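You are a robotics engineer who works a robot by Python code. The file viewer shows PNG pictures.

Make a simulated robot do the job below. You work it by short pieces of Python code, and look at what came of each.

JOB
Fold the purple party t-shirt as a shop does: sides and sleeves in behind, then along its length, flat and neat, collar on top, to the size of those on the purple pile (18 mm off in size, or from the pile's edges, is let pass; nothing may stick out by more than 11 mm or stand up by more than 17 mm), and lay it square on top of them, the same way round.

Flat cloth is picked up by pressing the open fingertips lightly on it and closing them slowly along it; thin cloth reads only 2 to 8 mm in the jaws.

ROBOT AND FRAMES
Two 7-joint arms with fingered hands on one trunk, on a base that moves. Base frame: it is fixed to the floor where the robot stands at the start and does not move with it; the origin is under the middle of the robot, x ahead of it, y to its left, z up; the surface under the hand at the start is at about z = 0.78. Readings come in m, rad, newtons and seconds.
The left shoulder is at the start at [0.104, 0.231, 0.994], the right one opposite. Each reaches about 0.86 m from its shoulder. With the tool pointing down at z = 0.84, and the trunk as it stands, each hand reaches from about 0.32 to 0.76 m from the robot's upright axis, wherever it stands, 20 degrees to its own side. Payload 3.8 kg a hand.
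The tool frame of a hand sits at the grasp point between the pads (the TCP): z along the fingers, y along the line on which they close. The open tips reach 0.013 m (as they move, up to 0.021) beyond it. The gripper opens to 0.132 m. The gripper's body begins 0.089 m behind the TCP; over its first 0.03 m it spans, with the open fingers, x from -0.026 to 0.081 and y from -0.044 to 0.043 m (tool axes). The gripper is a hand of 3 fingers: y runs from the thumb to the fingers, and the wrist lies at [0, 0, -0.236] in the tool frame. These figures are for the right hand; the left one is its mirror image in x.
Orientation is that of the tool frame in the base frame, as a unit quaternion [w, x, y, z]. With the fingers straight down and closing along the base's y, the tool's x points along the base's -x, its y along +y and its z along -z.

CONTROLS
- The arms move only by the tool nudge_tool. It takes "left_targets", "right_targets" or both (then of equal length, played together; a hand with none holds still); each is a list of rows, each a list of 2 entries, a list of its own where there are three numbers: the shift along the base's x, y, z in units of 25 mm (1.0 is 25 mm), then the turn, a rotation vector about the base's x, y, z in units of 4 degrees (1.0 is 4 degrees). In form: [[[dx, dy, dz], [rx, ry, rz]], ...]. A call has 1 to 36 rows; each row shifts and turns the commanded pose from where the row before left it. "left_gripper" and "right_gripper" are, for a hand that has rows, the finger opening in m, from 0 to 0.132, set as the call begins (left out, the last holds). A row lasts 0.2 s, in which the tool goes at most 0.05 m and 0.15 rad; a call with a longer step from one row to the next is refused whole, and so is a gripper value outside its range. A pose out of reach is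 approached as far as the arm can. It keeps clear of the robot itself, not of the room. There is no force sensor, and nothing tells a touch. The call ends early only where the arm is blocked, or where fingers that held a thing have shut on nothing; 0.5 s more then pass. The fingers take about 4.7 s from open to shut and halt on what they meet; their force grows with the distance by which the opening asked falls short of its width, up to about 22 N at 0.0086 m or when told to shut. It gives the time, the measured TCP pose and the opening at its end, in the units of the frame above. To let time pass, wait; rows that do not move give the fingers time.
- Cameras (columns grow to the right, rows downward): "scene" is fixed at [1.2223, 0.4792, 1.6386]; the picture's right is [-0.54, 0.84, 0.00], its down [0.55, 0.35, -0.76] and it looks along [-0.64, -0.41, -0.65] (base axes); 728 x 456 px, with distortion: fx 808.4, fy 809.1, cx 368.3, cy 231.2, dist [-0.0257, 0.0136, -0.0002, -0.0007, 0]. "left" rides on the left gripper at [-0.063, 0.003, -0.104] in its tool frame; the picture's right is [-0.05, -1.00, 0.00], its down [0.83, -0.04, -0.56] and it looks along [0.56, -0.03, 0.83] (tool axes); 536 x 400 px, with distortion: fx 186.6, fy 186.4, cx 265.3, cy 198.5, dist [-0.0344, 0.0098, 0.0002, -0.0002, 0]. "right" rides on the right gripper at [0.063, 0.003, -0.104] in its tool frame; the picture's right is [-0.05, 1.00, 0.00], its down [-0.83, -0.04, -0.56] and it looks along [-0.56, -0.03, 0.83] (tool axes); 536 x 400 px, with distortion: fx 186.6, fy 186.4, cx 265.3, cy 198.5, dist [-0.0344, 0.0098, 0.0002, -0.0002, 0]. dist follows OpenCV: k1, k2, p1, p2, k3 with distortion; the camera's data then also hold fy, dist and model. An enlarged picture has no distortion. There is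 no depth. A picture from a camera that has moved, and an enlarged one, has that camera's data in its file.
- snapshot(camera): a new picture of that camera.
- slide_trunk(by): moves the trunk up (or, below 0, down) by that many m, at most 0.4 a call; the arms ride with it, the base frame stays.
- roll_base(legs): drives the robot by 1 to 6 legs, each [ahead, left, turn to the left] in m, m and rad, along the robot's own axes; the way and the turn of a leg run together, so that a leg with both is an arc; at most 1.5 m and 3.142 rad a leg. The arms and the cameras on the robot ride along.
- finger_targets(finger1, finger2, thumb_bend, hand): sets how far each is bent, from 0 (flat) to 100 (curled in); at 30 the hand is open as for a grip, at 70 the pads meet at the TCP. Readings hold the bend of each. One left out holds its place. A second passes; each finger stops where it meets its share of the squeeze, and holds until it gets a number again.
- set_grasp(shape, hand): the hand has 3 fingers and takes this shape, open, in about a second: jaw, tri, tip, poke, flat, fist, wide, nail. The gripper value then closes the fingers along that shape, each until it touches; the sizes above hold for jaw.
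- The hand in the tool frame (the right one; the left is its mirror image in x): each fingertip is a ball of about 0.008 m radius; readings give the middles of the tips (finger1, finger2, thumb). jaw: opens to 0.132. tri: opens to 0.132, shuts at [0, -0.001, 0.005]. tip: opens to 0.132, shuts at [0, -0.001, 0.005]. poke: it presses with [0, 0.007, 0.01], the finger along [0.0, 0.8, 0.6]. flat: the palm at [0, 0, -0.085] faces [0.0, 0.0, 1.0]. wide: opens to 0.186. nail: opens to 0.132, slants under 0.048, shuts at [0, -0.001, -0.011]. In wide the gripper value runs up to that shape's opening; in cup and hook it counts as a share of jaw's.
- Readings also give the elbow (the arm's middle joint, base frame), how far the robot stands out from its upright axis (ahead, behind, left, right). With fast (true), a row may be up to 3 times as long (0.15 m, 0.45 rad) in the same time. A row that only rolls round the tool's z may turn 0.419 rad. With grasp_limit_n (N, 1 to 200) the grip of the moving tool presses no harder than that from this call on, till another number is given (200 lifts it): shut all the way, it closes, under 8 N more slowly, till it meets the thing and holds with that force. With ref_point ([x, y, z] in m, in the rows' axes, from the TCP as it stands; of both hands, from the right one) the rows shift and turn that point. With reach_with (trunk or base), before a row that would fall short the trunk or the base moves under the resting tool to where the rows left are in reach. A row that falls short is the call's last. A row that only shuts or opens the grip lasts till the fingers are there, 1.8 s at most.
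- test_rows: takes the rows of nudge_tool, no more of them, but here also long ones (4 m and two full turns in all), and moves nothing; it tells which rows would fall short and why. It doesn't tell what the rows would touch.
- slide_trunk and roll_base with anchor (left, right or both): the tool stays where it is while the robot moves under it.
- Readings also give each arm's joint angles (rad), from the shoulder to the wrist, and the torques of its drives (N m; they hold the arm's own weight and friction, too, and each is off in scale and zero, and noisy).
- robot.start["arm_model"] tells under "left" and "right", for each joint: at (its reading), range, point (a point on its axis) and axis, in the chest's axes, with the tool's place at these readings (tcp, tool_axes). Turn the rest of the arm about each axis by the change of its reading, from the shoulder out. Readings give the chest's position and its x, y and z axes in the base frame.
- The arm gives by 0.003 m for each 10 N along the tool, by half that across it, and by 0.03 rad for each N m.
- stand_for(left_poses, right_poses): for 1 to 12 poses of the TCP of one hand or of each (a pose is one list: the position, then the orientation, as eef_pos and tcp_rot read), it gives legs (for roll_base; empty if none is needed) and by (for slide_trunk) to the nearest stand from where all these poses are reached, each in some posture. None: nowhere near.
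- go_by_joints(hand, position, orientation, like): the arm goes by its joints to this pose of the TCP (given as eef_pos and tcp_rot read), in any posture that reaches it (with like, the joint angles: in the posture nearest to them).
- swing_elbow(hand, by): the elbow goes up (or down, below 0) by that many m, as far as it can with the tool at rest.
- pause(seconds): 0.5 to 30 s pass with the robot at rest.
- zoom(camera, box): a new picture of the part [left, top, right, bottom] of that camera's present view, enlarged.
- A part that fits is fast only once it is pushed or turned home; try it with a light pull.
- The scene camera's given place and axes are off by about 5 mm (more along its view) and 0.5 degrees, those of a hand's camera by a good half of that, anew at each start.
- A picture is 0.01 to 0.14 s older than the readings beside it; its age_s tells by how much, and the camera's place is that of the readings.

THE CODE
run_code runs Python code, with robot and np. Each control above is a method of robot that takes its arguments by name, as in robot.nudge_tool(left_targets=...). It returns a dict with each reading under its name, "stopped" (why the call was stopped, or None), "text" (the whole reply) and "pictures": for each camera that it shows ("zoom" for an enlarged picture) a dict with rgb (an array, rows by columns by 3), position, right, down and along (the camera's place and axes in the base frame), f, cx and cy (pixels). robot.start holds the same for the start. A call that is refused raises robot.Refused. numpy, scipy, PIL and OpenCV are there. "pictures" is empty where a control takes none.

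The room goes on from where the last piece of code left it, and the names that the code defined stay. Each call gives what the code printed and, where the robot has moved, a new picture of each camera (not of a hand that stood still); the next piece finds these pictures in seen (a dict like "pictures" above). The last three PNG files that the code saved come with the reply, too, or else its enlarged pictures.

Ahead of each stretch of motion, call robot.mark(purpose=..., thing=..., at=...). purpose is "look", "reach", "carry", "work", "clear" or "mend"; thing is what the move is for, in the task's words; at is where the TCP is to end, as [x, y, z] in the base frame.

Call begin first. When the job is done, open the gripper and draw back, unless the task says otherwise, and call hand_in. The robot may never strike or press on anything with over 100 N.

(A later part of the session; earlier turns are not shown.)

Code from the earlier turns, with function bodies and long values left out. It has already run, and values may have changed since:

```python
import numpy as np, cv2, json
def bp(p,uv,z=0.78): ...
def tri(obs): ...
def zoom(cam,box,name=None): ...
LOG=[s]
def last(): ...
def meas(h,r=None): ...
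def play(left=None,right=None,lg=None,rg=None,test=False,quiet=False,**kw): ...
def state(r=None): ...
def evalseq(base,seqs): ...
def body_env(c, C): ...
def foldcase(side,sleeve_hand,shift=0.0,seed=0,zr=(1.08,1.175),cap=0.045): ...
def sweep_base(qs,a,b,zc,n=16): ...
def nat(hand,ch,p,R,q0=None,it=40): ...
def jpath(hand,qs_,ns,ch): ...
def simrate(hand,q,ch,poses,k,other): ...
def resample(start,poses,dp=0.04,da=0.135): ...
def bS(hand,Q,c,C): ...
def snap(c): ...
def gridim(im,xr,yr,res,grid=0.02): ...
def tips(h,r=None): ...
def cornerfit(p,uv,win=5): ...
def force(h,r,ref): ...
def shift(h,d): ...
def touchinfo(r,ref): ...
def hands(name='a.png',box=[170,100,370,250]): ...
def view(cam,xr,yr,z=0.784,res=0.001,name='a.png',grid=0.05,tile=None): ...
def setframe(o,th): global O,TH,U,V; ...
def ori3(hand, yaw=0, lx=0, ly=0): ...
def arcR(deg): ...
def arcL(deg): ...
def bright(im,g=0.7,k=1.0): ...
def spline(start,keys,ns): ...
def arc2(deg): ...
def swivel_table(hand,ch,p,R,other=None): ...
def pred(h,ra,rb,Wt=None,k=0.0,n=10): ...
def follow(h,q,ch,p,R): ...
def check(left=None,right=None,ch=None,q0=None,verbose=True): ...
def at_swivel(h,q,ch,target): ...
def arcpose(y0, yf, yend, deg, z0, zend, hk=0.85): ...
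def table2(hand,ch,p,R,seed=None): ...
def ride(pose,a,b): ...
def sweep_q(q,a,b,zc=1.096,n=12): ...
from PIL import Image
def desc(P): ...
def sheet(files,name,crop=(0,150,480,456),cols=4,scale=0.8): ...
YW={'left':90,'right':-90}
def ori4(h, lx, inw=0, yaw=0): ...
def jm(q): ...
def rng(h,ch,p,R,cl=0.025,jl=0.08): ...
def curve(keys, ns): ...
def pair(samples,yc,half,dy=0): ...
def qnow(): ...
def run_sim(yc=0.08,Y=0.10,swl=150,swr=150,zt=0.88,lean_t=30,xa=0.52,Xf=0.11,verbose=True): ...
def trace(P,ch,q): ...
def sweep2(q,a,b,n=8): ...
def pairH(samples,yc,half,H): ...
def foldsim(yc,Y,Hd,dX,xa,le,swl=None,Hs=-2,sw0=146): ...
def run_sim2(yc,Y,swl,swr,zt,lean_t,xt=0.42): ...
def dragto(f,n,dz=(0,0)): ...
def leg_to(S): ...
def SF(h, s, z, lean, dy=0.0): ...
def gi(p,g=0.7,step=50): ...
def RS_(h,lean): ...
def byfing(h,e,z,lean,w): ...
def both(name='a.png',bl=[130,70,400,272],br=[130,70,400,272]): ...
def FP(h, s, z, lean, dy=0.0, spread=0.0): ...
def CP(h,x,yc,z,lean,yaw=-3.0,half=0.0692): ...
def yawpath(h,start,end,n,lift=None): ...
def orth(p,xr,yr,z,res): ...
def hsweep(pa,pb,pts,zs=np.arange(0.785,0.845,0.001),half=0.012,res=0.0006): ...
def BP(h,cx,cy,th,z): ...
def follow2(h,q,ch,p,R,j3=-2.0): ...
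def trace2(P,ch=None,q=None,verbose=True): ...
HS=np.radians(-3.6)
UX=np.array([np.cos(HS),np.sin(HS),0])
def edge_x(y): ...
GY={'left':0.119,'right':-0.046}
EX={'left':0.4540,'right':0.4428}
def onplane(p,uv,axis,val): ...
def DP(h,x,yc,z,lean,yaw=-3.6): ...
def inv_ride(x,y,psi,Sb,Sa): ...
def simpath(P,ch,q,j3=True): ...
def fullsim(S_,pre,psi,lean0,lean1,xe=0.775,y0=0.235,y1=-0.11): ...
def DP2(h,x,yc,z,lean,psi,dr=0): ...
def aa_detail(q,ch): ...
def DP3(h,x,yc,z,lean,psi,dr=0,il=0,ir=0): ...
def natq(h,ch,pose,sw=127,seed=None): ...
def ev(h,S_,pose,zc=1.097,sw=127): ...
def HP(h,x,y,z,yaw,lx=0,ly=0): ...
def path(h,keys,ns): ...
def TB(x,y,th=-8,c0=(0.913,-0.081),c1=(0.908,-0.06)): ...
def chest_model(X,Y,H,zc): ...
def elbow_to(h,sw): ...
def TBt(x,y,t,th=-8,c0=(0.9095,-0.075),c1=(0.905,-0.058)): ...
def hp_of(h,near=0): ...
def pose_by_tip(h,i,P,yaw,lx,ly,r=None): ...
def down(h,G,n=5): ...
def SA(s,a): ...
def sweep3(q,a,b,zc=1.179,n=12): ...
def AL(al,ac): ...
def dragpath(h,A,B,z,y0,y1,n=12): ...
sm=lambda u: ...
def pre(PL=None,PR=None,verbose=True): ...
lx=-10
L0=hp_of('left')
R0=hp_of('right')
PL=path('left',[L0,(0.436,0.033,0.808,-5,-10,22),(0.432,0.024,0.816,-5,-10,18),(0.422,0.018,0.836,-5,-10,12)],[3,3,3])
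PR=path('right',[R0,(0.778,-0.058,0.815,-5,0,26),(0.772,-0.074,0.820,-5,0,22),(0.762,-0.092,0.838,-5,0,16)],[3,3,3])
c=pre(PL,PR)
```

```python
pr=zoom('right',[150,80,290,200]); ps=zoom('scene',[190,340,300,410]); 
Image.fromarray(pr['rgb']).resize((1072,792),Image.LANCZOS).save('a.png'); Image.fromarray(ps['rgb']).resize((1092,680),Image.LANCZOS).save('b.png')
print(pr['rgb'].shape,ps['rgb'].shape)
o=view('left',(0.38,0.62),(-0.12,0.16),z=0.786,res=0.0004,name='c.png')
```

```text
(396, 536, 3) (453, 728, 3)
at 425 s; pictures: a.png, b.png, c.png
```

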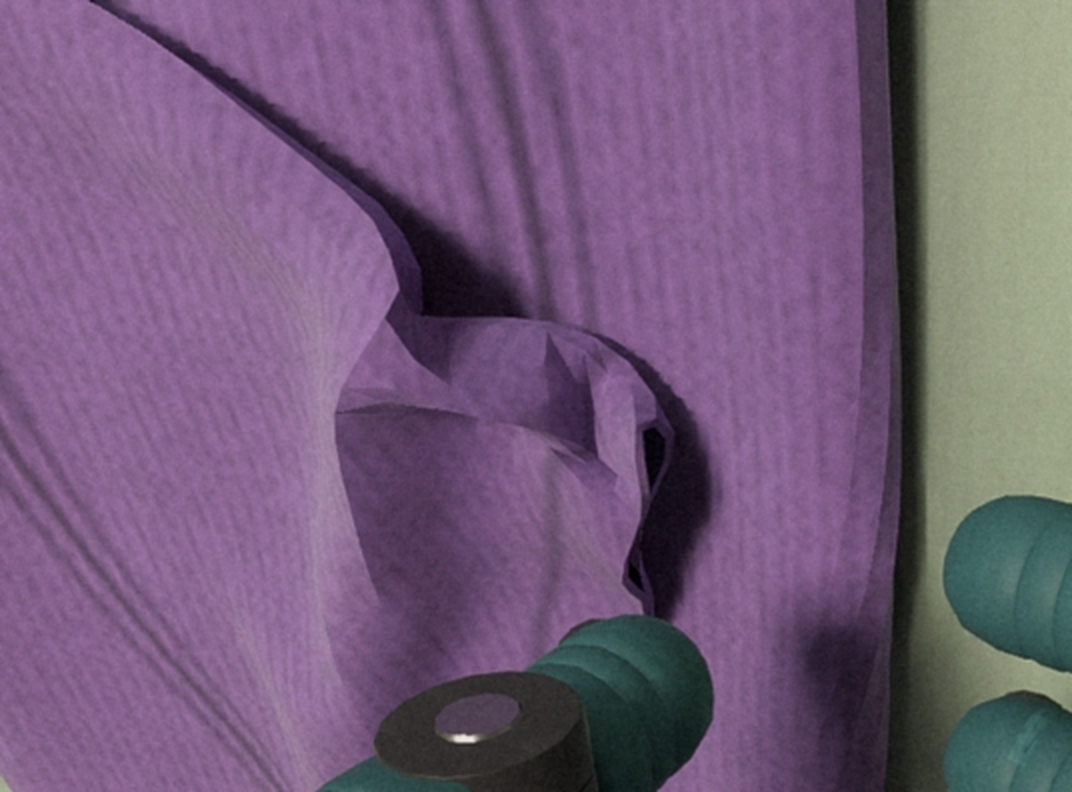

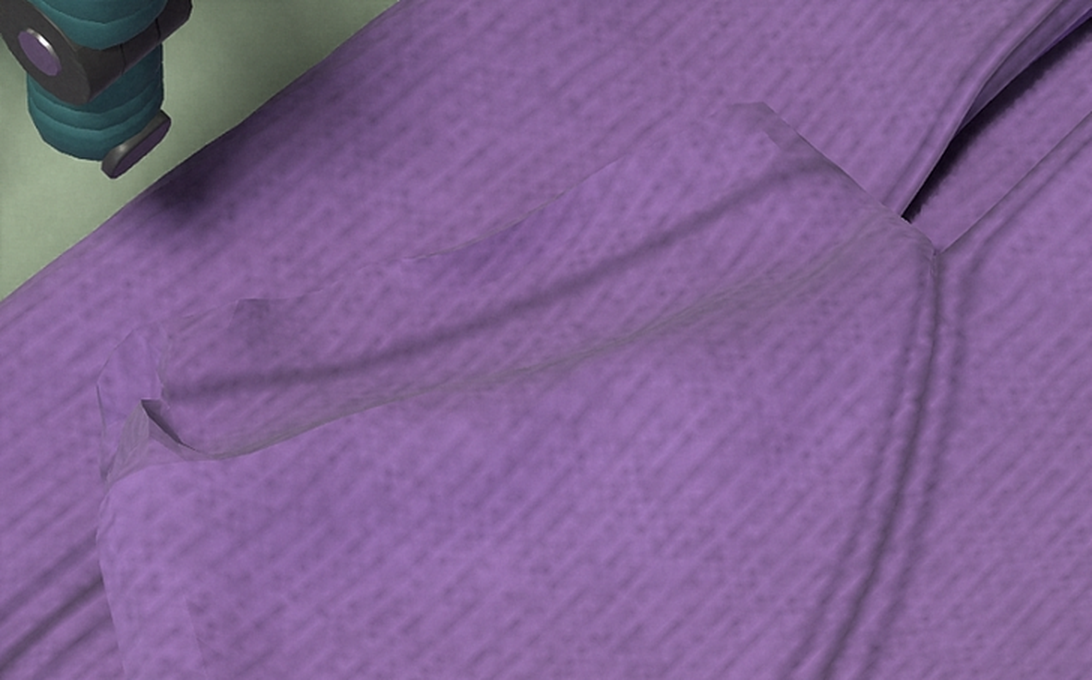

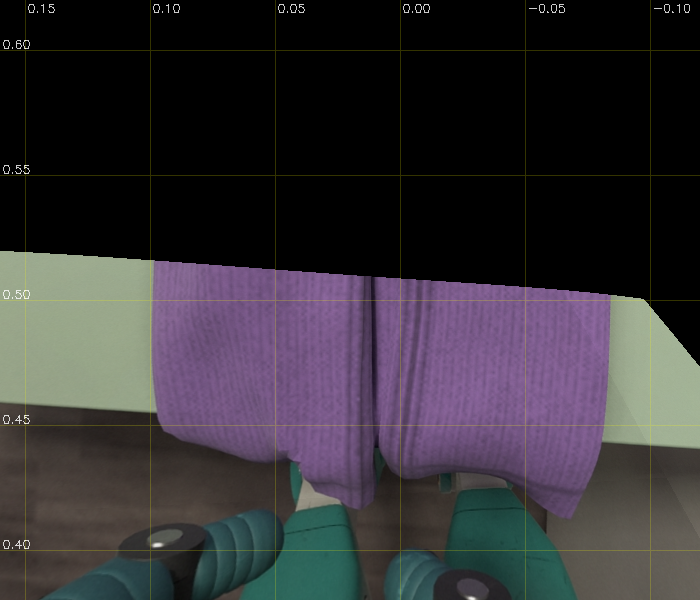

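```python
off=np.array([0,0.011,0])
pr2=dict(pr); pr2['position']=np.array(pr['position'])-off
for n,a,b in [('kink',(337,412),(145,402)),('kink2',(337,412),(215,458)),('tip',(665,430),(150,325)),('topedge',(420,315),(100,478)),('corner',(548,335),(98,385)),('cuffpeak',(640,560),(245,298))]:
    print(n,tri([(pr2,np.array(a)/2),(ps,np.array(b)/1.5)]))
# flat reference: left armhole stitch line
print(bp(pr2,[np.array((545,290))/2],0.79),bp(pr2,[np.array((860,200))/2],0.79),bp(pr2,[np.array((895,200))/2],0.783))
print(bp(ps,[np.array((40,625))/1.5,np.array((600,345))/1.5,np.array((760,105))/1.5,np.array((935,250))/1.5],0.795))
print(tips('right'),tips('left'))
```

```text
kink (array([ 0.79133261, -0.0473133 ,  0.82704865]), [0.0003, 0.0003])
kink2 (array([ 0.78860305, -0.03936995,  0.81782753]), [0.0004, 0.0004])
tip (array([ 0.77406053, -0.07126939,  0.80230156]), [0.0059, 0.0059])
topedge (array([ 0.79762216, -0.05214203,  0.81429022]), [0.0006, 0.0006])
corner (array([ 0.78958649, -0.06435688,  0.81189534]), [0.0049, 0.0049])
cuffpeak (array([ 0.75943156, -0.06413361,  0.80115206]), [0.0027, 0.0027])
[[ 0.79515544 -0.05464178  0.79      ]] [[ 0.80164507 -0.09806325  0.79      ]] [[ 0.80024545 -0.1003475   0.783     ]]
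[[ 0.80951629 -0.05487814  0.795     ]
 [ 0.73284778 -0.02251717  0.795     ]
 [ 0.68725402 -0.03078452  0.795     ]
 [ 0.69475437  0.00580409  0.795     ]]
[[ 0.77092611 -0.11157596  0.82719715]
 [ 0.74645887 -0.10917248  0.82830955]
 [ 0.76228917 -0.07056459  0.83981662]] [[ 0.43463977  0.04013991  0.83322106]
 [ 0.41095316  0.04157744  0.83850293]
 [ 0.41797657 -0.00368263  0.82898046]]
at 425 s; pictures: none, as the robot has not moved
```

```python
D=[]
for r in LOG:
    for h in ('left','right'):
        if h+'_fingertips' in r:
            D.append([r[h+'_opening'],*np.array(r[h+'_fingertips']).ravel()])
D=np.array(D); print(len(D)); print(last()['right_fingertips'], last()['right_opening'])
print(GY,EX,HS,UX)
```

```text
352
[[0.0119, 0.0203, 0.0048], [-0.0127, 0.0198, 0.0043], [-0.0004, -0.0217, 0.0041]] 0.0248
{'left': 0.119, 'right': -0.046} {'left': 0.454, 'right': 0.4428} -0.06283185307179587 [ 0.99802673 -0.06279052  0.        ]
at 425 s; pictures: none, as the robot has not moved
```

```python
def byf(h,x,y,z,yaw,lx,ly,w):
    R=ori3(h,yaw,lx,ly); p=np.array([x,y,z])-R.apply([0,w/2+0.008,0.0045]); return (*p,yaw,lx,ly)
L0=hp_of('left');R0=hp_of('right'); w=0.0248
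K=[R0,byf('right',0.768,-0.072,0.857,-13,0,19,w),byf('right',0.776,-0.030,0.846,-20,0,22,w),byf('right',0.776,-0.033,0.826,-20,0,22,w),byf('right',0.773,-0.043,0.803,-20,0,22,w),byf('right',0.773,-0.044,0.797,-20,0,22,w),byf('right',0.773,-0.044,0.797,-20,0,22,w),byf('right',0.770,-0.050,0.845,-16,0,18,w)]
ns=[3,3,2,3,2,1,4]
PR=path('right',K,ns)
PL=path('left',[L0,(0.470,0.014,0.842,-4,-7,4),(0.508,0.012,0.818,-4,-4,0)],[8,10])
c=pre(PL,PR)
if c['ok'] and c['clr']>0.005 and c['body']>0.02:
    robot.mark(purpose='work',thing='purple t-shirt right sleeve (smooth the cuff)',at=list(PR[-6][0]))
    r=play(PL,PR,lg=0.10,quiet=True); state()
    ps=zoom('scene',[170,210,480,456],'z1.png')
    p=zoom('right',[150,80,400,280],'a.png')
    o=view('scene',(0.36,0.96),(-0.2,0.25),z=0.788,res=0.0006,name='b.png')
```

```text
step [0.02  0.055] every row is in reach 
  {'L': (0.081, 'lidhandle6@17'), 'R': (0.05, 'door2@0'), 'body': 0.04, 'aa': 0.137, 'em': {'left': 0, 'right': 0}, 'j7': 0.66} [126, 114] 
  [ 1.93  0.35 -1.96  1.89 -1.48  0.85  0.06] [ 1.64  0.8  -1.74  1.32 -1.14  0.9  -0.5 ]
left sw 125 (0.077, 'lidhandle6') body 0.102 err mm [-0.6  0.3 -0.2] deg [-0.1  0.4 -0.2]
right sw 114 (0.065, 'door2') body 0.168 err mm [-1.3 -0.2  0.3] deg [ 0.   0.1 -0.2]
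arm-arm 0.136
at 429 s; pictures: scene, right, left, z1.png, a.png, b.png
```

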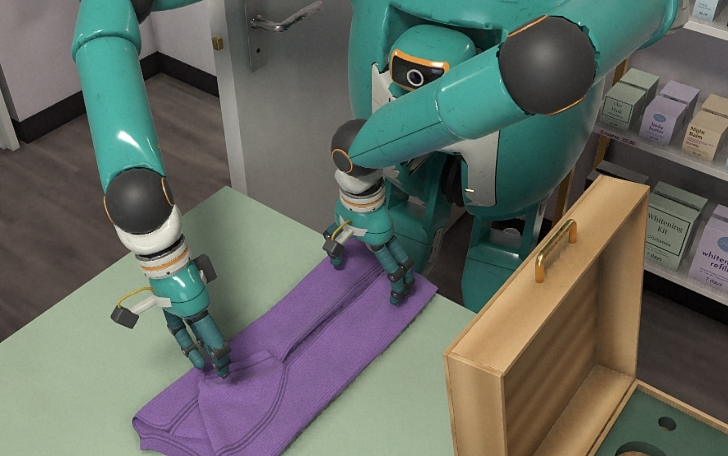

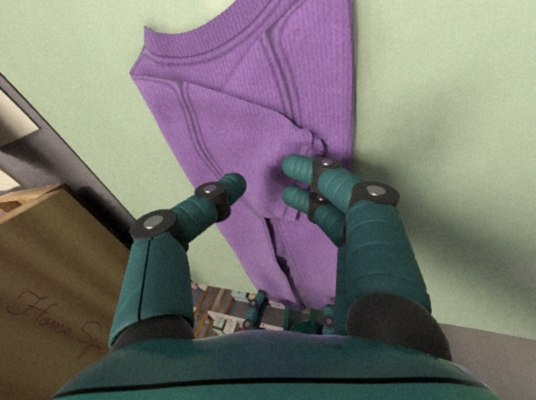

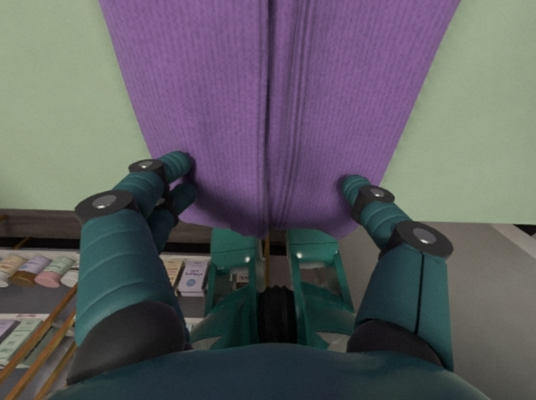

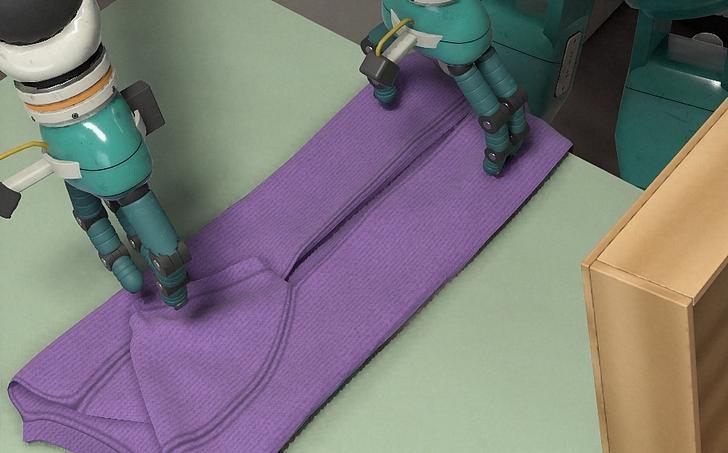

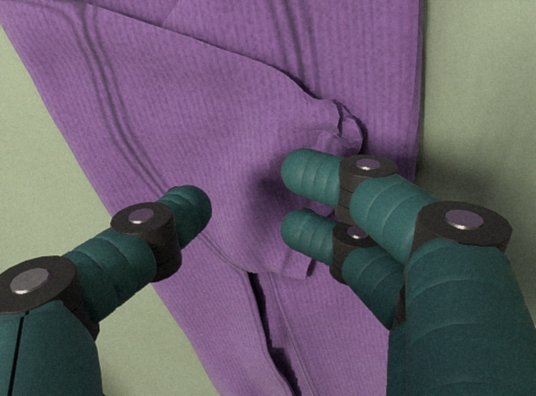

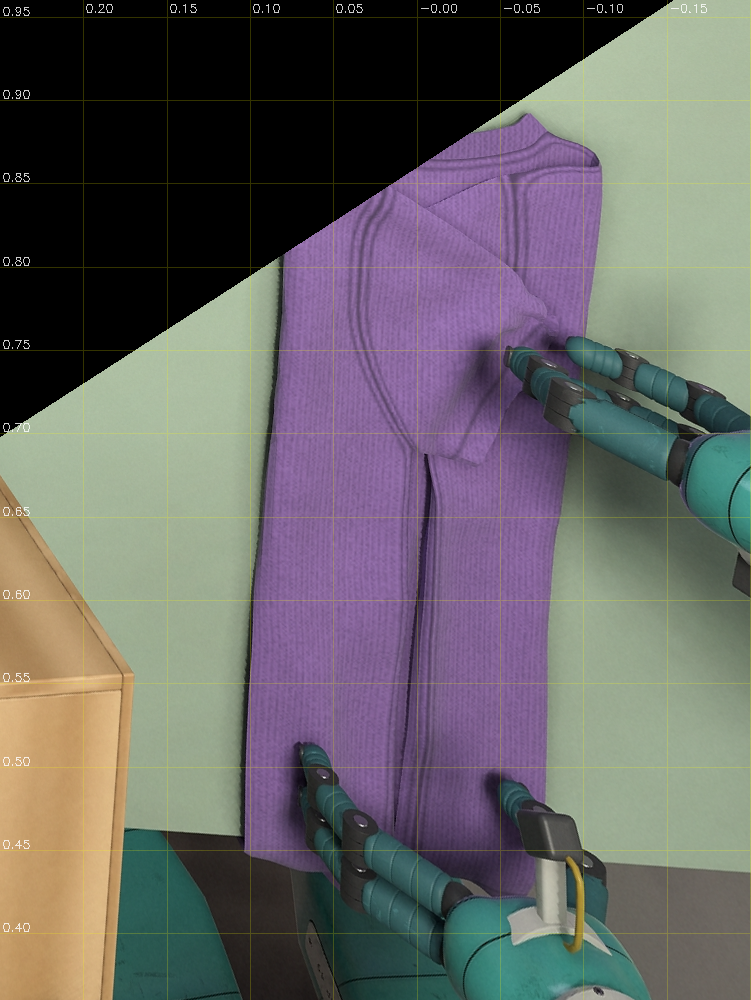

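```python
L0=hp_of('left');R0=hp_of('right'); ref=last()
PL=path('left',[L0,(0.510,0.012,0.803,-4,-2,0),(0.510,0.012,0.797,-4,-2,0)],[3,3])
PR=path('right',[R0,(0.765,-0.035,0.915,-25,5,6)],[6])
c=pre(PL,PR)
if c['ok'] and c['clr']>0.005 and c['body']>0.02:
    robot.mark(purpose='reach',thing='purple t-shirt hem end',at=[0.510,0.012,0.797])
    r=play(PL,PR,quiet=True); touchinfo(r,ref); print(tips('left'))
    o=view('right',(0.42,0.98),(-0.16,0.2),z=0.786,res=0.0006,name='a.png')
print(YW)
```

```text
step [0.01  0.045] every row is in reach 
  {'L': (0.074, 'lidhandle6@4'), 'R': (0.066, 'door2@0'), 'body': 0.097, 'aa': 0.132, 'em': {'left': 0, 'right': 0}, 'j7': 0.42} [126, 122] 
  [ 1.9   0.31 -1.99  1.88 -1.58  0.83  0.13] [ 1.88  0.79 -1.87  1.47 -1.25  0.99 -0.07]
   left z 0.7985 err [-0.5 -0.1  1.5] F [-0.2 -0.2  3.5] tips z [5.1 5.3 3.6] open 0.0991
   right z 0.9152 err [-1.7 -0.6  0.2] F [-0.5  0.3  0.2] tips z [6.4 4.3 4.1] open 0.0239
[[ 0.52545538  0.06875749  0.79278323]
 [ 0.50151468  0.07033354  0.79344565]
 [ 0.50513122 -0.04664891  0.79509428]]
{'left': 90, 'right': -90}
at 431 s; pictures: scene, right, left, a.png
```

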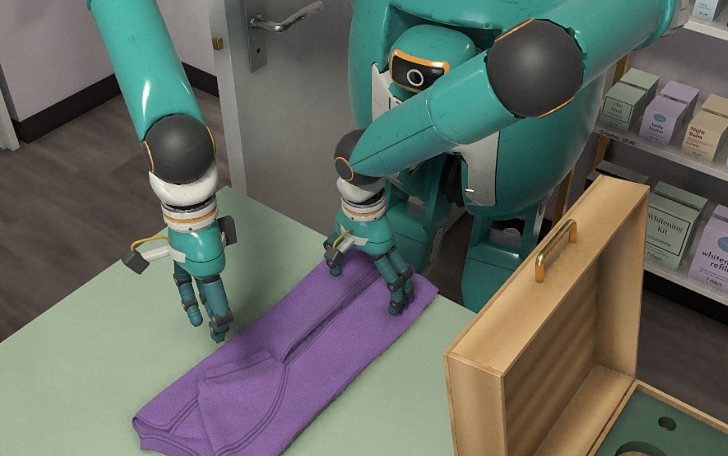

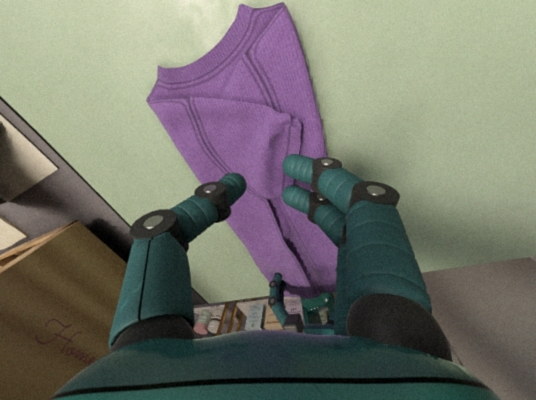

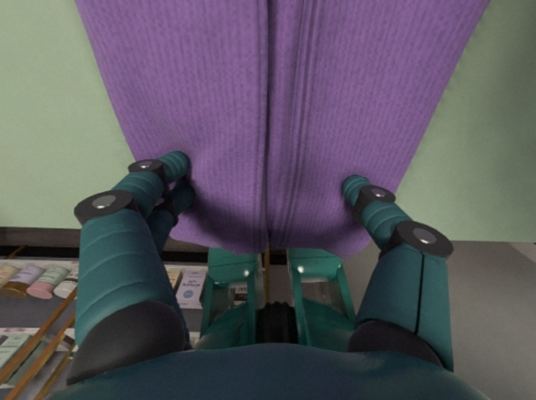

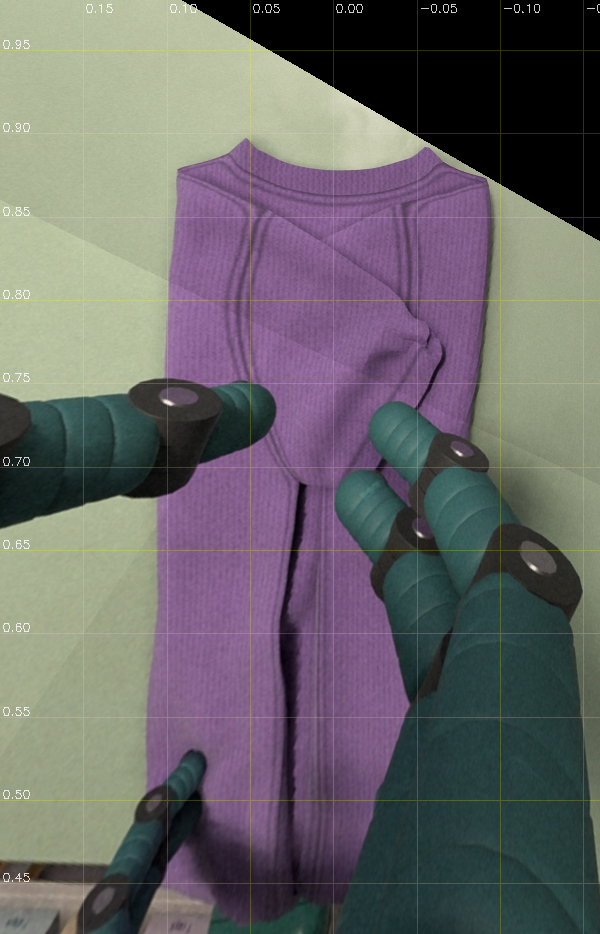

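```python
print(np.round(hp_of('left'),4),np.round(hp_of('right'),4)); print(last()['text'][:600])
state()
o=view('scene',(0.36,0.96),(-0.2,0.25),z=0.788,res=0.0006,name='b.png')
```

```text
[ 0.51   0.012  0.797 -4.    -2.     0.   ] [  0.765  -0.035   0.915 -25.      5.      6.   ]
t: 430.8
left_eef_pos: [0.5095, 0.0119, 0.7985]
left_tcp_rot: [-0.018, 0.037, 0.999, -0.001]
left_opening: 0.0991
left_shape: jaw
left_bend: [40.0, 40.0, 40.0]
left_fingertips: [[-0.0119, 0.0579, 0.0051], [0.0121, 0.0577, 0.0053], [-0.0001, -0.0587, 0.0036]]
left_joint angles: [1.915, 0.311, -2.002, 1.885, -1.562, 0.813, 0.124]
left_joint torques: [12.46, 2.65, 3.96, -0.7, -0.13, 0.02, 0.08]
left_elbow: [0.5401, 0.2311, 1.238]
right_eef_pos: [0.7633, -0.0356, 0.9152]
right_tcp_rot: [-0.062, 0.974, -0.216, 0.031]
right_opening: 0.0239
right_shape: jaw
right_bend: [62.0, 63.0, 62.0]
right_finger
left sw 127 (0.077, 'table16') body 0.097 err mm [-0.5 -0.1  1.5] deg [-0.   0.1 -0.2]
right sw 122 (0.067, 'door0') body 0.166 err mm [-1.7 -0.6  0.2] deg [ 0.2 -0.  -0. ]
arm-arm 0.133
at 431 s; pictures: b.png
```

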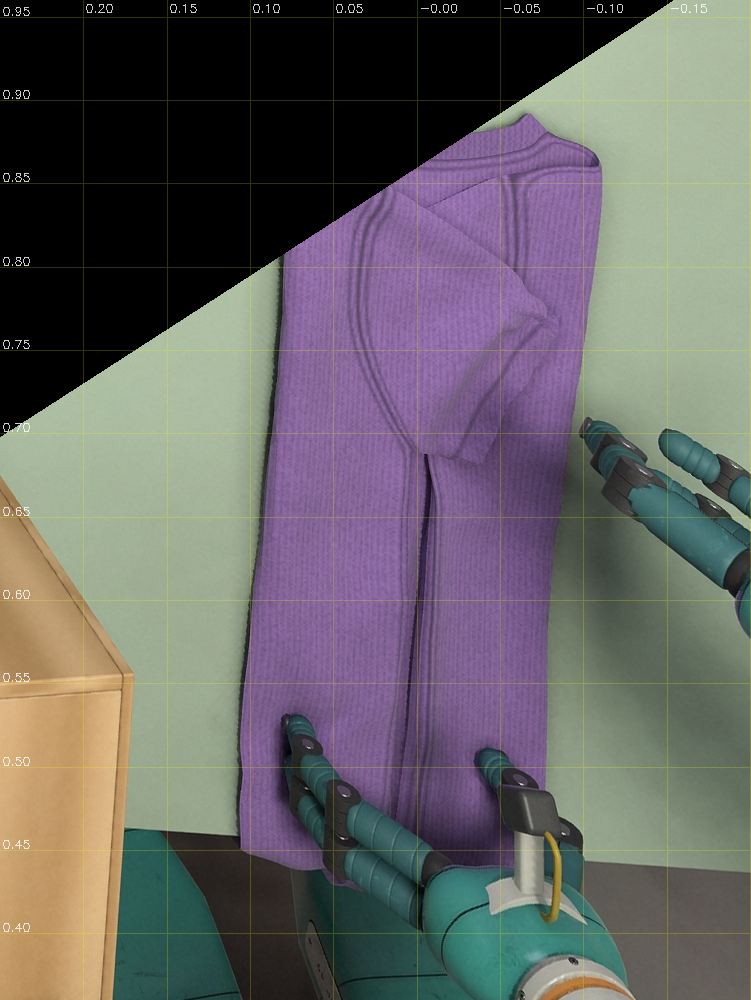

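```python
L0=hp_of('left');R0=hp_of('right'); ref=last()
PL=path('left',[L0,(0.509,0.012,0.796,-4,-2,0),(0.478,0.014,0.796,-4,-2,0),(0.478,0.014,0.796,-4,-2,0)],[1,7,1])
PL+=path('left',[(0.478,0.014,0.796,-4,-2,0),(0.478,0.014,0.812,-4,-2,0),(0.474,0.020,0.850,4,-4,0)],[2,3])
c=pre(PL,None)
if c['ok'] and c['clr']>0.005 and c['body']>0.02:
    robot.mark(purpose='work',thing='purple t-shirt (draw the hem over the table edge)',at=[0.478,0.014,0.796])
    r=play(PL,None,quiet=True); state()
    o=view('scene',(0.36,0.96),(-0.2,0.25),z=0.788,res=0.0006,name='b.png')
    p=zoom('left',[130,90,400,260],'a.png')
    p=zoom('scene',[340,215,460,310],'c.png')
```

```text
step [0.015 0.071] every row is in reach 
  {'L': (0.075, 'table16@0'), 'R': (0.067, 'door0@0'), 'body': 0.063, 'aa': 0.134, 'em': {'left': 0, 'right': 0}, 'j7': 0.07} [127, 122] 
  [ 2.01  0.39 -1.94  2.06 -1.5   0.85  0.32] [ 1.89  0.79 -1.88  1.48 -1.24  0.98 -0.07]
left sw 127 (0.108, 'lidhandle6') body 0.064 err mm [-0.9  0.4  0.8] deg [-0.  -0.1  0. ]
right sw 122 (0.067, 'door0') body 0.166 err mm [-1.6 -0.6  0.3] deg [ 0.2 -0.  -0. ]
arm-arm 0.157
at 434 s; pictures: scene, left, b.png, a.png, c.png
```

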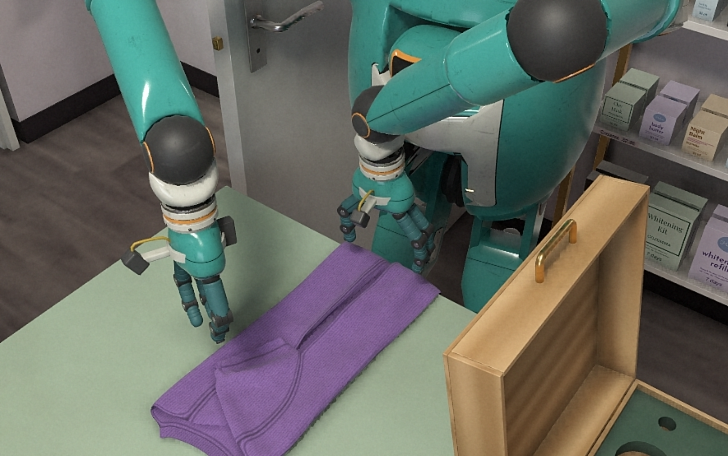

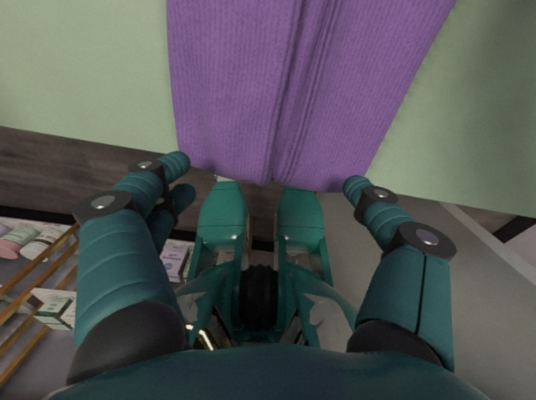

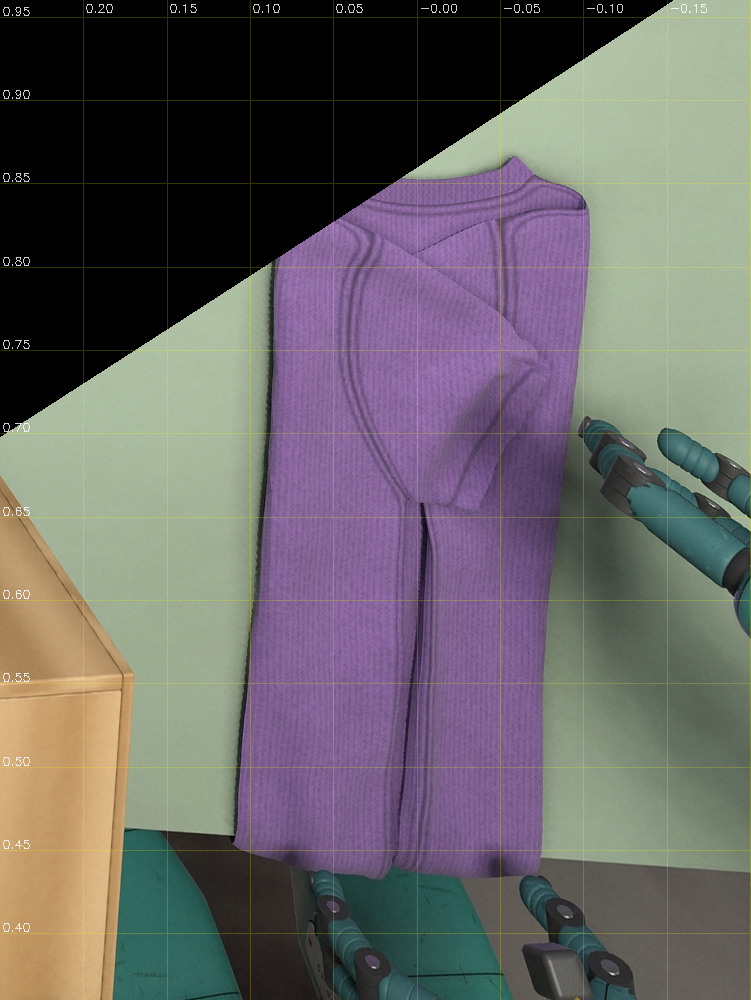

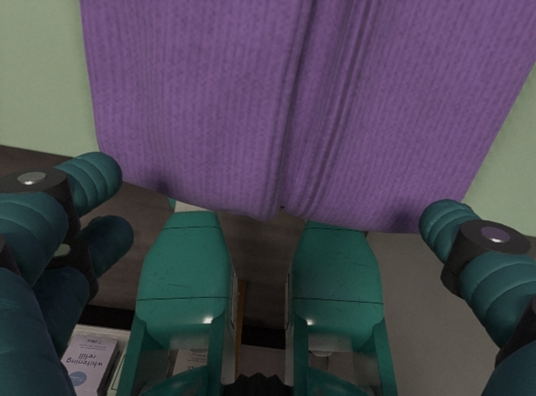

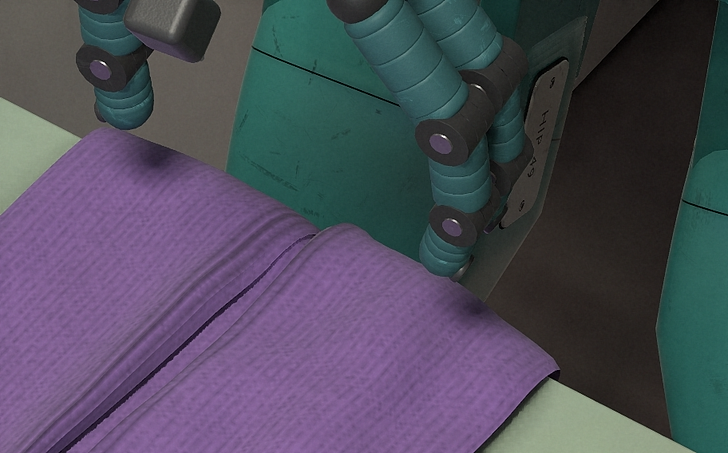

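```python
# the earlier, successful hem grip and fold, from the log
for r in LOG:
    if 'left_eef_pos' in r and r['left_eef_pos'][2]<0.80 and r['left_eef_pos'][0]<0.46:
        print(r['t'],r['left_eef_pos'],r['right_eef_pos'],r['left_opening'],[k for k in r if 'robot' in k or 'chest' in k] if r is LOG[0] else '',r.get('robot x, y, heading'),r.get('chest position'))
print(list(last().keys()))
```

```text
323.4 [0.4273, 0.171, 0.7984] [0.3942, -0.0254, 0.7833] 0.0  [0.0663, 0.0633, -0.079] [0.0546, 0.0612, 1.1791]
['stopped', 'text', 't', 'left_eef_pos', 'left_tcp_rot', 'left_opening', 'left_shape', 'left_bend', 'left_fingertips', 'left_joint angles', 'left_joint torques', 'left_elbow', 'right_eef_pos', 'right_tcp_rot', 'right_opening', 'right_shape', 'right_bend', 'right_fingertips', 'right_joint angles', 'right_joint torques', 'right_elbow', "left joints allow a turn about the tool's z of", 'trunk travel left (down, up)', 'robot x, y, heading', 'stands out', 'chest position', 'chest axes', 'pictures']
at 434 s; pictures: none, as the robot has not moved
```

```python
GY={'left':0.083,'right':-0.044}; EX={'left':edge_x(0.083)+0.001,'right':edge_x(-0.055)+0.001}
for zc in (1.179,1.097):
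  for S_ in [(0.0,0.055,-1),(0.04,0.055,-1),(0.07,0.05,-1),(0.04,0.03,2)]:
    print(zc,S_)
    for n,f in [('behind',lambda h:byfing(h,-0.066,0.785,45,0.095)),('under0',lambda h:byfing(h,-0.06,0.738,49,0.095)),('under',lambda h:byfing(h,-0.012,0.74,50,0.095)),('closed',lambda h:byfing(h,-0.012,0.787,50,0.0)),('up',lambda h:(np.array([0.52,GY[h]-0.004,0.955]),RS_(h,10)))]:
        print('   ',n,ev('left',S_,f('left'),zc,135),'|',ev('right',S_,f('right'),zc,135))
```

```text
1.179 (0.0, 0.055, -1)
    behind 0.110table16 b0.07 j4 2.10 sw135 | 0.102door0 b0.07 j4 2.19 sw135
    under0 0.077table16 b0.07 j4 1.98 sw135 | 0.078table16 b0.08 j4 2.07 sw135
    under 0.045table16 b0.10 j4 1.87 sw135 | 0.046table16 b0.12 j4 1.96 sw135
    closed 0.073table16 b0.08 j4 1.98 sw135 | 0.074table16 b0.09 j4 2.06 sw135
    up 0.138lid17 b0.14 j4 1.49 sw134 | 0.067door6 b0.15 j4 1.58 sw134
1.179 (0.04, 0.055, -1)
    behind 0.110table16 b0.03 j4 2.19 sw135 | 0.103door0 b0.03 j4 2.28 sw135
    under0 0.077table16 b0.04 j4 2.07 sw134 | 0.078table16 b0.04 j4 2.16 sw134
    under 0.045table16 b0.08 j4 1.97 sw135 | 0.046table16 b0.08 j4 2.06 sw134
    closed 0.073table16 b0.05 j4 2.07 sw134 | 0.074table16 b0.05 j4 2.16 sw134
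    up 0.138lid17 b0.14 j4 1.67 sw134 | 0.056door6 b0.16 j4 1.76 sw134
1.179 (0.07, 0.05, -1)
    behind 0.110table16 b-0.00 j4 2.26 sw134 | 0.099door0 b0.00 j4 2.34 sw135
    under0 0.077table16 b0.01 j4 2.13 sw133 | 0.078table16 b0.01 j4 2.20 sw135
    under 0.045table16 b0.05 j4 2.04 sw135 | 0.046table16 b0.05 j4 2.12 sw135
    closed 0.073table16 b0.02 j4 2.13 sw134 | 0.074table16 b0.02 j4 2.21 sw135
    up 0.138lid17 b0.14 j4 1.80 sw134 | 0.050door6 b0.16 j4 1.88 sw134
1.179 (0.04, 0.03, 2)
    behind 0.110table16 b0.03 j4 2.21 sw134 | 0.080door0 b0.02 j4 2.26 sw135
    under0 0.077table16 b0.04 j4 2.09 sw135 | 0.078table16 b0.03 j4 2.14 sw135
    under 0.045table16 b0.08 j4 1.98 sw135 | 0.046table16 b0.07 j4 2.05 sw135
    closed 0.073table16 b0.05 j4 2.09 sw134 | 0.074table16 b0.04 j4 2.14 sw135
    up 0.138lid17 b0.14 j4 1.66 sw134 | 0.048door6 b0.16 j4 1.78 sw134
1.097 (0.0, 0.055, -1)
    behind 0.101lid6 b0.02 j4 2.39 sw134 | 0.073lever0 b0.03 j4 2.49 sw134
    under0 0.077table16 b0.03 j4 2.31 sw135 | 0.071lever0 b0.03 j4 2.40 sw135
    under 0.045table16 b0.07 j4 2.21 sw135 | 0.046table16 b0.07 j4 2.31 sw134
    closed 0.072lid6 b0.04 j4 2.30 sw133 | 0.071lever0 b0.04 j4 2.40 sw135
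    up 0.138lid17 b0.14 j4 1.70 sw134 | 0.045door6 b0.16 j4 1.79 sw135
1.097 (0.04, 0.055, -1)
    behind 0.106lid6 b-0.02 j4 2.47 sw135 | X
    under0 0.077table16 b-0.01 j4 2.38 sw133 | 0.055lever0 b-0.00 j4 2.48 sw134
    under 0.045table16 b0.03 j4 2.29 sw135 | 0.046table16 b0.04 j4 2.40 sw135
    closed 0.073table16 b0.00 j4 2.38 sw135 | 0.056lever0 b0.01 j4 2.48 sw134
    up 0.138lid17 b0.15 j4 1.86 sw134 | 0.035door6 b0.17 j4 1.95 sw135
1.097 (0.07, 0.05, -1)
    behind 0.110table16 b-0.05 j4 2.51 sw174 | X
    under0 0.077table16 b-0.03 j4 2.44 sw134 | 0.050lever0 b-0.03 j4 2.50 sw152
    under 0.045table16 b0.01 j4 2.36 sw135 | 0.046table16 b0.01 j4 2.45 sw134
    closed 0.073table16 b-0.03 j4 2.44 sw134 | 0.052lever0 b-0.02 j4 2.51 sw159
    up 0.138lid17 b0.15 j4 1.97 sw135 | 0.031door6 b0.17 j4 2.05 sw135
1.097 (0.04, 0.03, 2)
    behind 0.095lid6 b-0.01 j4 2.50 sw133 | X
    under0 0.075lid6 b-0.00 j4 2.41 sw133 | 0.036lever0 b-0.01 j4 2.46 sw127
    under 0.045table16 b0.04 j4 2.32 sw135 | 0.037lever0 b0.03 j4 2.38 sw135
    closed 0.073table16 b0.01 j4 2.40 sw135 | 0.038lever0 b-0.00 j4 2.46 sw135
    up 0.138lid17 b0.15 j4 1.85 sw134 | 0.029door6 b0.17 j4 1.96 sw135
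at 434 s; pictures: none, as the robot has not moved
```

```python
for zc in (1.179,1.097):
  for S_ in [(0.07,0.05,-1),(0.15,0.04,-1),(0.2,0.03,-1),(0.25,0.02,-1)]:
    print(zc,S_)
    for n,f in [('up',lambda h:(np.array([0.56,GY[h]-0.007,0.955]),RS_(h,0))),('mid',lambda h:(np.array([0.72,GY[h]-0.017,0.93]),RS_(h,-25))),('end40',lambda h:(np.array([0.825,GY[h]-0.024,0.82]),RS_(h,-40))),('end50',lambda h:(np.array([0.85,GY[h]-0.024,0.85]),RS_(h,-45)))]:
        print('   ',n,ev('left',S_,f('left'),zc,138),'|',ev('right',S_,f('right'),zc,135))
for r in LOG:
    if 'left_eef_pos' in r and r['left_eef_pos'][0]>0.6 and r['right_eef_pos'][0]>0.6:
        R=meas('left',r)[1]; z=R.apply([0,0,1])
        print(r['t'],r['left_eef_pos'],r['right_eef_pos'],r['left_opening'],'lean %.0f'%np.degrees(np.arctan2(z[0],-z[2])),r.get('robot x, y, heading'),r.get('chest position')[2])
```

```text
9601] [0.6124, -0.0962, 0.8163] 0.0363 lean 17 [0.3213, -0.0202, -0.026] 1.0965
101.3 [1.05, 0.0193, 0.96] [0.6121, -0.0638, 0.829] 0.0363 lean 17 [0.3213, -0.0203, -0.026] 1.0965
102.2 [1.05, 0.0196, 0.9599] [0.6119, -0.0544, 0.8223] 0.0363 lean 17 [0.3213, -0.0202, -0.026] 1.096
106.5 [1.0501, 0.0198, 0.96] [0.6611, -0.1404, 0.8857] 0.0363 lean 17 [0.3213, -0.0203, -0.026] 1.0959
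107.9 [1.05, 0.0198, 0.96] [0.6366, -0.1404, 0.8297] 0.0363 lean 17 [0.3213, -0.0202, -0.026] 1.0962
108.8 [1.05, 0.0197, 0.96] [0.6365, -0.1404, 0.8295] 0.0363 lean 17 [0.3213, -0.0202, -0.026] 1.0962
109.9 [1.05, 0.0197, 0.9602] [0.6366, -0.1402, 0.8] 0.0363 lean 17 [0.3213, -0.0203, -0.026] 1.0962
110.4 [1.0499, 0.0198, 0.96] [0.6366, -0.1402, 0.7999] 0.0363 lean 17 [0.3213, -0.0202, -0.026] 1.0962
111.4 [1.0499, 0.0197, 0.96] [0.6366, -0.1403, 0.7996] 0.0363 lean 17 [0.3213, -0.0202, -0.026] 1.0962
112.3 [1.0499, 0.0197, 0.9601] [0.636, -0.1406, 0.7993] 0.0363 lean 17 [0.3213, -0.0203, -0.026] 1.0962
113.4 [1.0499, 0.0197, 0.9601] [0.6359, -0.1407, 0.7993] 0.0363 lean 17 [0.3213, -0.0203, -0.026] 1.0962
114.7 [1.0499, 0.0197, 0.96] [0.6366, -0.1398, 0.7998] 0.0363 lean 17 [0.3213, -0.0202, -0.026] 1.0962
118.4 [1.0499, 0.0197, 0.96] [0.8008, -0.1005, 0.9307] 0.0363 lean 17 [0.3213, -0.0203, -0.026] 1.0963
120.1 [1.051, 0.0198, 0.9607] [0.8009, -0.1004, 0.93] 0.0363 lean 17 [0.3214, -0.0202, -0.026] 1.0956
122.3 [0.9615, 0.0521, 0.8254] [0.6398, 0.1245, 0.8298] 0.0344 lean -0 [0.3213, -0.0202, -0.026] 1.0963
123.7 [0.9662, 0.0543, 0.7949] [0.6263, 0.1416, 0.7972] 0.0344 lean 0 [0.3213, -0.0203, -0.026] 1.0962
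124.4 [0.9665, 0.0546, 0.7963] [0.6263, 0.1415, 0.797] 0.0338 lean 0 [0.3213, -0.0203, -0.026] 1.096
128.0 [0.9669, 0.0467, 0.7962] [0.6223, 0.1343, 0.7977] 0.0 lean 0 [0.3213, -0.0202, -0.026] 1.096
133.2 [0.9664, 0.0253, 0.8323] [0.622, 0.0933, 0.8759] 0.0 lean 8 [0.3213, -0.0203, -0.026] 1.0955
136.6 [0.9662, -0.0362, 0.8152] [0.6222, -0.0908, 0.8225] 0.0 lean 31 [0.3213, -0.0203, -0.026] 1.096
142.0 [0.9999, -0.0896, 0.9206] [0.6241, -0.1184, 0.8247] 0.0317 lean 22 [0.3213, -0.0202, -0.026] 1.096
143.2 [0.9999, -0.0898, 0.9205] [0.6361, -0.1378, 0.8249] 0.0317 lean 22 [0.3213, -0.0203, -0.026] 1.096
147.7 [1.0, -0.0898, 0.9204] [0.7009, -0.1257, 0.9001] 0.0317 lean 22 [0.3213, -0.0202, -0.026] 1.0955
148.9 [0.9998, -0.0897, 0.9204] [0.6166, -0.0923, 0.8409] 0.0317 lean 22 [0.3213, -0.0203, -0.026] 1.0969
149.8 [1.0, -0.0897, 0.9205] [0.617, -0.0926, 0.8411] 0.0317 lean 22 [0.3213, -0.0202, -0.026] 1.0969
151.2 [0.9997, -0.0898, 0.9208] [0.6173, -0.0923, 0.8019] 0.0317 lean 22 [0.3213, -0.0203, -0.026] 1.0964
151.8 [0.9998, -0.0897, 0.9205] [0.6171, -0.0917, 0.8033] 0.0317 lean 22 [0.3213, -0.0202, -0.026] 1.0963
152.8 [0.9998, -0.0896, 0.9206] [0.6172, -0.0915, 0.8033] 0.0317 lean 22 [0.3213, -0.0202, -0.026] 1.0963
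153.7 [0.9998, -0.0896, 0.9206] [0.6171, -0.0915, 0.8033] 0.0317 lean 22 [0.3213, -0.0202, -0.026] 1.0963
154.6 [0.9998, -0.0896, 0.9206] [0.6171, -0.0914, 0.8033] 0.0317 lean 22 [0.3213, -0.0202, -0.026] 1.0963
156.6 [1.0, -0.0896, 0.9205] [0.7506, -0.1604, 0.9103] 0.0317 lean 22 [0.3213, -0.0202, -0.026] 1.0963
158.1 [1.0003, -0.0901, 0.9203] [0.7508, -0.1607, 0.9108] 0.0317 lean 22 [0.3213, -0.0203, -0.026] 1.0957
159.0 [1.0, -0.0902, 0.9207] [0.7505, -0.1606, 0.9108] 0.0317 lean 22 [0.3213, -0.0202, -0.026] 1.0954
162.2 [0.93, -0.1092, 0.8122] [0.7607, -0.0928, 0.818] 0.0019 lean 2 [0.3213, -0.0202, -0.026] 1.0969
163.6 [0.9305, -0.1092, 0.7998] [0.7605, -0.0888, 0.8027] 0.0019 lean -0 [0.3213, -0.0203, -0.026] 1.0956
164.1 [0.9306, -0.1089, 0.7991] [0.7599, -0.0887, 0.8016] 0.0019 lean -0 [0.3213, -0.0203, -0.026] 1.0956
164.6 [0.9308, -0.1091, 0.7973] [0.7602, -0.0884, 0.8007] 0.0019 lean -0 [0.3213, -0.0203, -0.026] 1.0956
165.1 [0.9305, -0.1089, 0.7963] [0.7601, -0.0889, 0.8001] 0.0019 lean -0 [0.3213, -0.0203, -0.026] 1.0957
165.8 [0.9305, -0.109, 0.7954] [0.7607, -0.0886, 0.7993] 0.0019 lean -0 [0.3213, -0.0203, -0.026] 1.0957
167.3 [0.9037, -0.079, 0.796] [0.735, -0.0585, 0.7996] 0.0029 lean -0 [0.3213, -0.0203, -0.026] 1.0972
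168.4 [0.9032, -0.0779, 0.8692] [0.7331, -0.0576, 0.8727] 0.0023 lean -0 [0.3213, -0.0202, -0.026] 1.0959
170.0 [0.7757, -0.034, 0.8702] [0.6051, -0.0137, 0.8731] 0.0023 lean 0 [0.1946, 0.0232, -0.028] 1.0961
183.2 [0.6394, 0.0682, 0.8691] [0.6274, -0.0728, 0.8695] 0.0745 lean 28 [0.1943, 0.0234, -0.028] 1.0968
206.2 [0.6519, 0.073, 0.9736] [0.6436, -0.0651, 0.9739] 0.0 lean -0 [0.1531, 0.0312, -0.018] 1.0973
220.3 [0.7085, 0.0734, 0.8498] [0.7014, -0.0649, 0.8506] 0.0 lean -15 [0.1534, 0.0311, -0.018] 1.0976
222.3 [0.7419, 0.0746, 0.8167] [0.7349, -0.0636, 0.8162] 0.0 lean -15 [0.1534, 0.0311, -0.018] 1.0976
226.1 [0.8087, 0.0721, 0.8961] [0.8021, -0.0667, 0.8962] 0.0695 lean 8 [0.1534, 0.0311, -0.018] 1.0971
226.1 [0.8087, 0.0721, 0.8961] [0.8021, -0.0667, 0.8962] 0.0695 lean 8 [0.1534, 0.0311, -0.018] 1.0971
262.3 [0.72, 0.1083, 1.0096] [0.7099, -0.0579, 1.0094] 0.0092 lean 60 [-0.0005, 0.0536, -0.012] 1.097
271.6 [0.9338, 0.0646, 1.0232] [0.7679, 0.0806, 1.0237] 0.009 lean -0 [0.321, -0.0001, -0.099] 1.0962
275.1 [0.8879, 0.2307, 1.131] [0.7204, 0.2404, 1.1304] 0.0088 lean 6 [0.3213, -0.0002, -0.099] 1.096
282.9 [0.8625, -0.1144, 0.8202] [0.6958, -0.1047, 0.8201] 0.0088 lean 1 [0.3213, -0.0001, -0.099] 1.0957
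286.1 [0.858, -0.2005, 0.8704] [0.6908, -0.1901, 0.8704] 0.0598 lean -0 [0.3213, -0.0002, -0.099] 1.097
287.9 [0.8577, -0.1994, 1.0034] [0.6908, -0.1898, 0.9504] 0.0598 lean 5 [0.3214, -0.0001, -0.099] 1.1796
292.3 [0.8459, 0.0199, 0.8898] [0.7001, -0.0446, 0.8898] 0.1197 lean 0 [0.3213, -0.0002, -0.099] 1.1796
293.6 [0.8464, 0.02, 0.8907] [0.7, -0.0444, 0.8898] 0.1197 lean 0 [0.3213, -0.0002, -0.099] 1.1792
295.2 [0.8463, 0.0198, 0.8059] [0.7075, -0.0444, 0.8107] 0.1197 lean 0 [0.3213, -0.0002, -0.099] 1.1795
296.1 [0.8456, 0.02, 0.7998] [0.7079, -0.0447, 0.8033] 0.1197 lean 0 [0.3213, -0.0002, -0.099] 1.1795
296.8 [0.8459, 0.0195, 0.7975] [0.7076, -0.0447, 0.802] 0.1199 lean 0 [0.3213, -0.0002, -0.099] 1.1796
298.7 [0.8547, 0.0445, 0.7969] [0.7096, -0.0015, 0.8015] 0.1195 lean 0 [0.3213, -0.0002, -0.099] 1.1795
303.2 [0.8862, 0.1228, 0.8355] [0.8619, -0.1142, 0.8398] 0.0355 lean -0 [0.3213, -0.0002, -0.099] 1.179
304.8 [0.8882, 0.1216, 0.7968] [0.8691, -0.1028, 0.8047] 0.0355 lean -3 [0.3213, -0.0002, -0.099] 1.1791
308.5 [0.8752, 0.1107, 0.7982] [0.8719, -0.0871, 0.8024] 0.0 lean -3 [0.3213, -0.0002, -0.099] 1.179
312.2 [0.8131, 0.1138, 0.9166] [0.779, -0.0924, 0.9152] 0.0 lean -0 [0.3213, -0.0002, -0.099] 1.1791
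315.1 [0.8131, 0.1137, 0.9159] [0.7789, -0.0921, 0.9143] 0.0 lean -0 [0.3213, -0.0002, -0.099] 1.179
330.7 [0.6409, 0.1782, 0.8743] [0.6666, -0.0011, 0.8739] 0.0601 lean 4 [0.2887, -0.0094, 0.184] 1.1789
374.4 [0.6205, 0.0954, 0.8381] [0.835, 0.0081, 0.7992] 0.0328 lean -0 [0.2889, -0.0094, 0.184] 1.1789
376.0 [0.6317, 0.0856, 0.7982] [0.835, 0.0082, 0.7994] 0.033 lean 0 [0.2889, -0.0094, 0.184] 1.1789
378.0 [0.6371, 0.099, 0.7989] [0.8349, 0.008, 0.7988] 0.0 lean 1 [0.2889, -0.0094, 0.184] 1.1788
379.4 [0.6358, 0.0893, 0.8177] [0.8351, 0.0082, 0.7994] 0.0 lean 0 [0.2889, -0.0094, 0.184] 1.1788
380.6 [0.637, 0.0987, 0.799] [0.8349, 0.0079, 0.7994] 0.0 lean 1 [0.2889, -0.0095, 0.184] 1.1789
382.9 [0.6298, 0.0813, 0.7965] [0.835, 0.0081, 0.7992] 0.0267 lean 1 [0.2889, -0.0094, 0.184] 1.1786
387.5 [0.6309, 0.0812, 0.7994] [0.6156, -0.0368, 0.8044] 0.0286 lean -1 [0.2889, -0.0094, 0.184] 1.1792
388.3 [0.6308, 0.0812, 0.7993] [0.6158, -0.0365, 0.7987] 0.0286 lean -2 [0.2889, -0.0095, 0.184] 1.1792
389.5 [0.6308, 0.0812, 0.7993] [0.6149, -0.0571, 0.7987] 0.0294 lean -2 [0.2889, -0.0095, 0.184] 1.1787
390.4 [0.6308, 0.0812, 0.7992] [0.6141, -0.0614, 0.7986] 0.0294 lean -2 [0.2889, -0.0094, 0.184] 1.1787
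392.4 [0.6342, 0.0922, 0.8019] [0.6144, -0.0616, 0.7986] 0.0 lean -2 [0.2889, -0.0094, 0.184] 1.1786
394.7 [0.6285, 0.0456, 0.8082] [0.6205, -0.1249, 0.861] 0.0 lean 0 [0.2889, -0.0094, 0.184] 1.1789
at 434 s; pictures: none, as the robot has not moved
```

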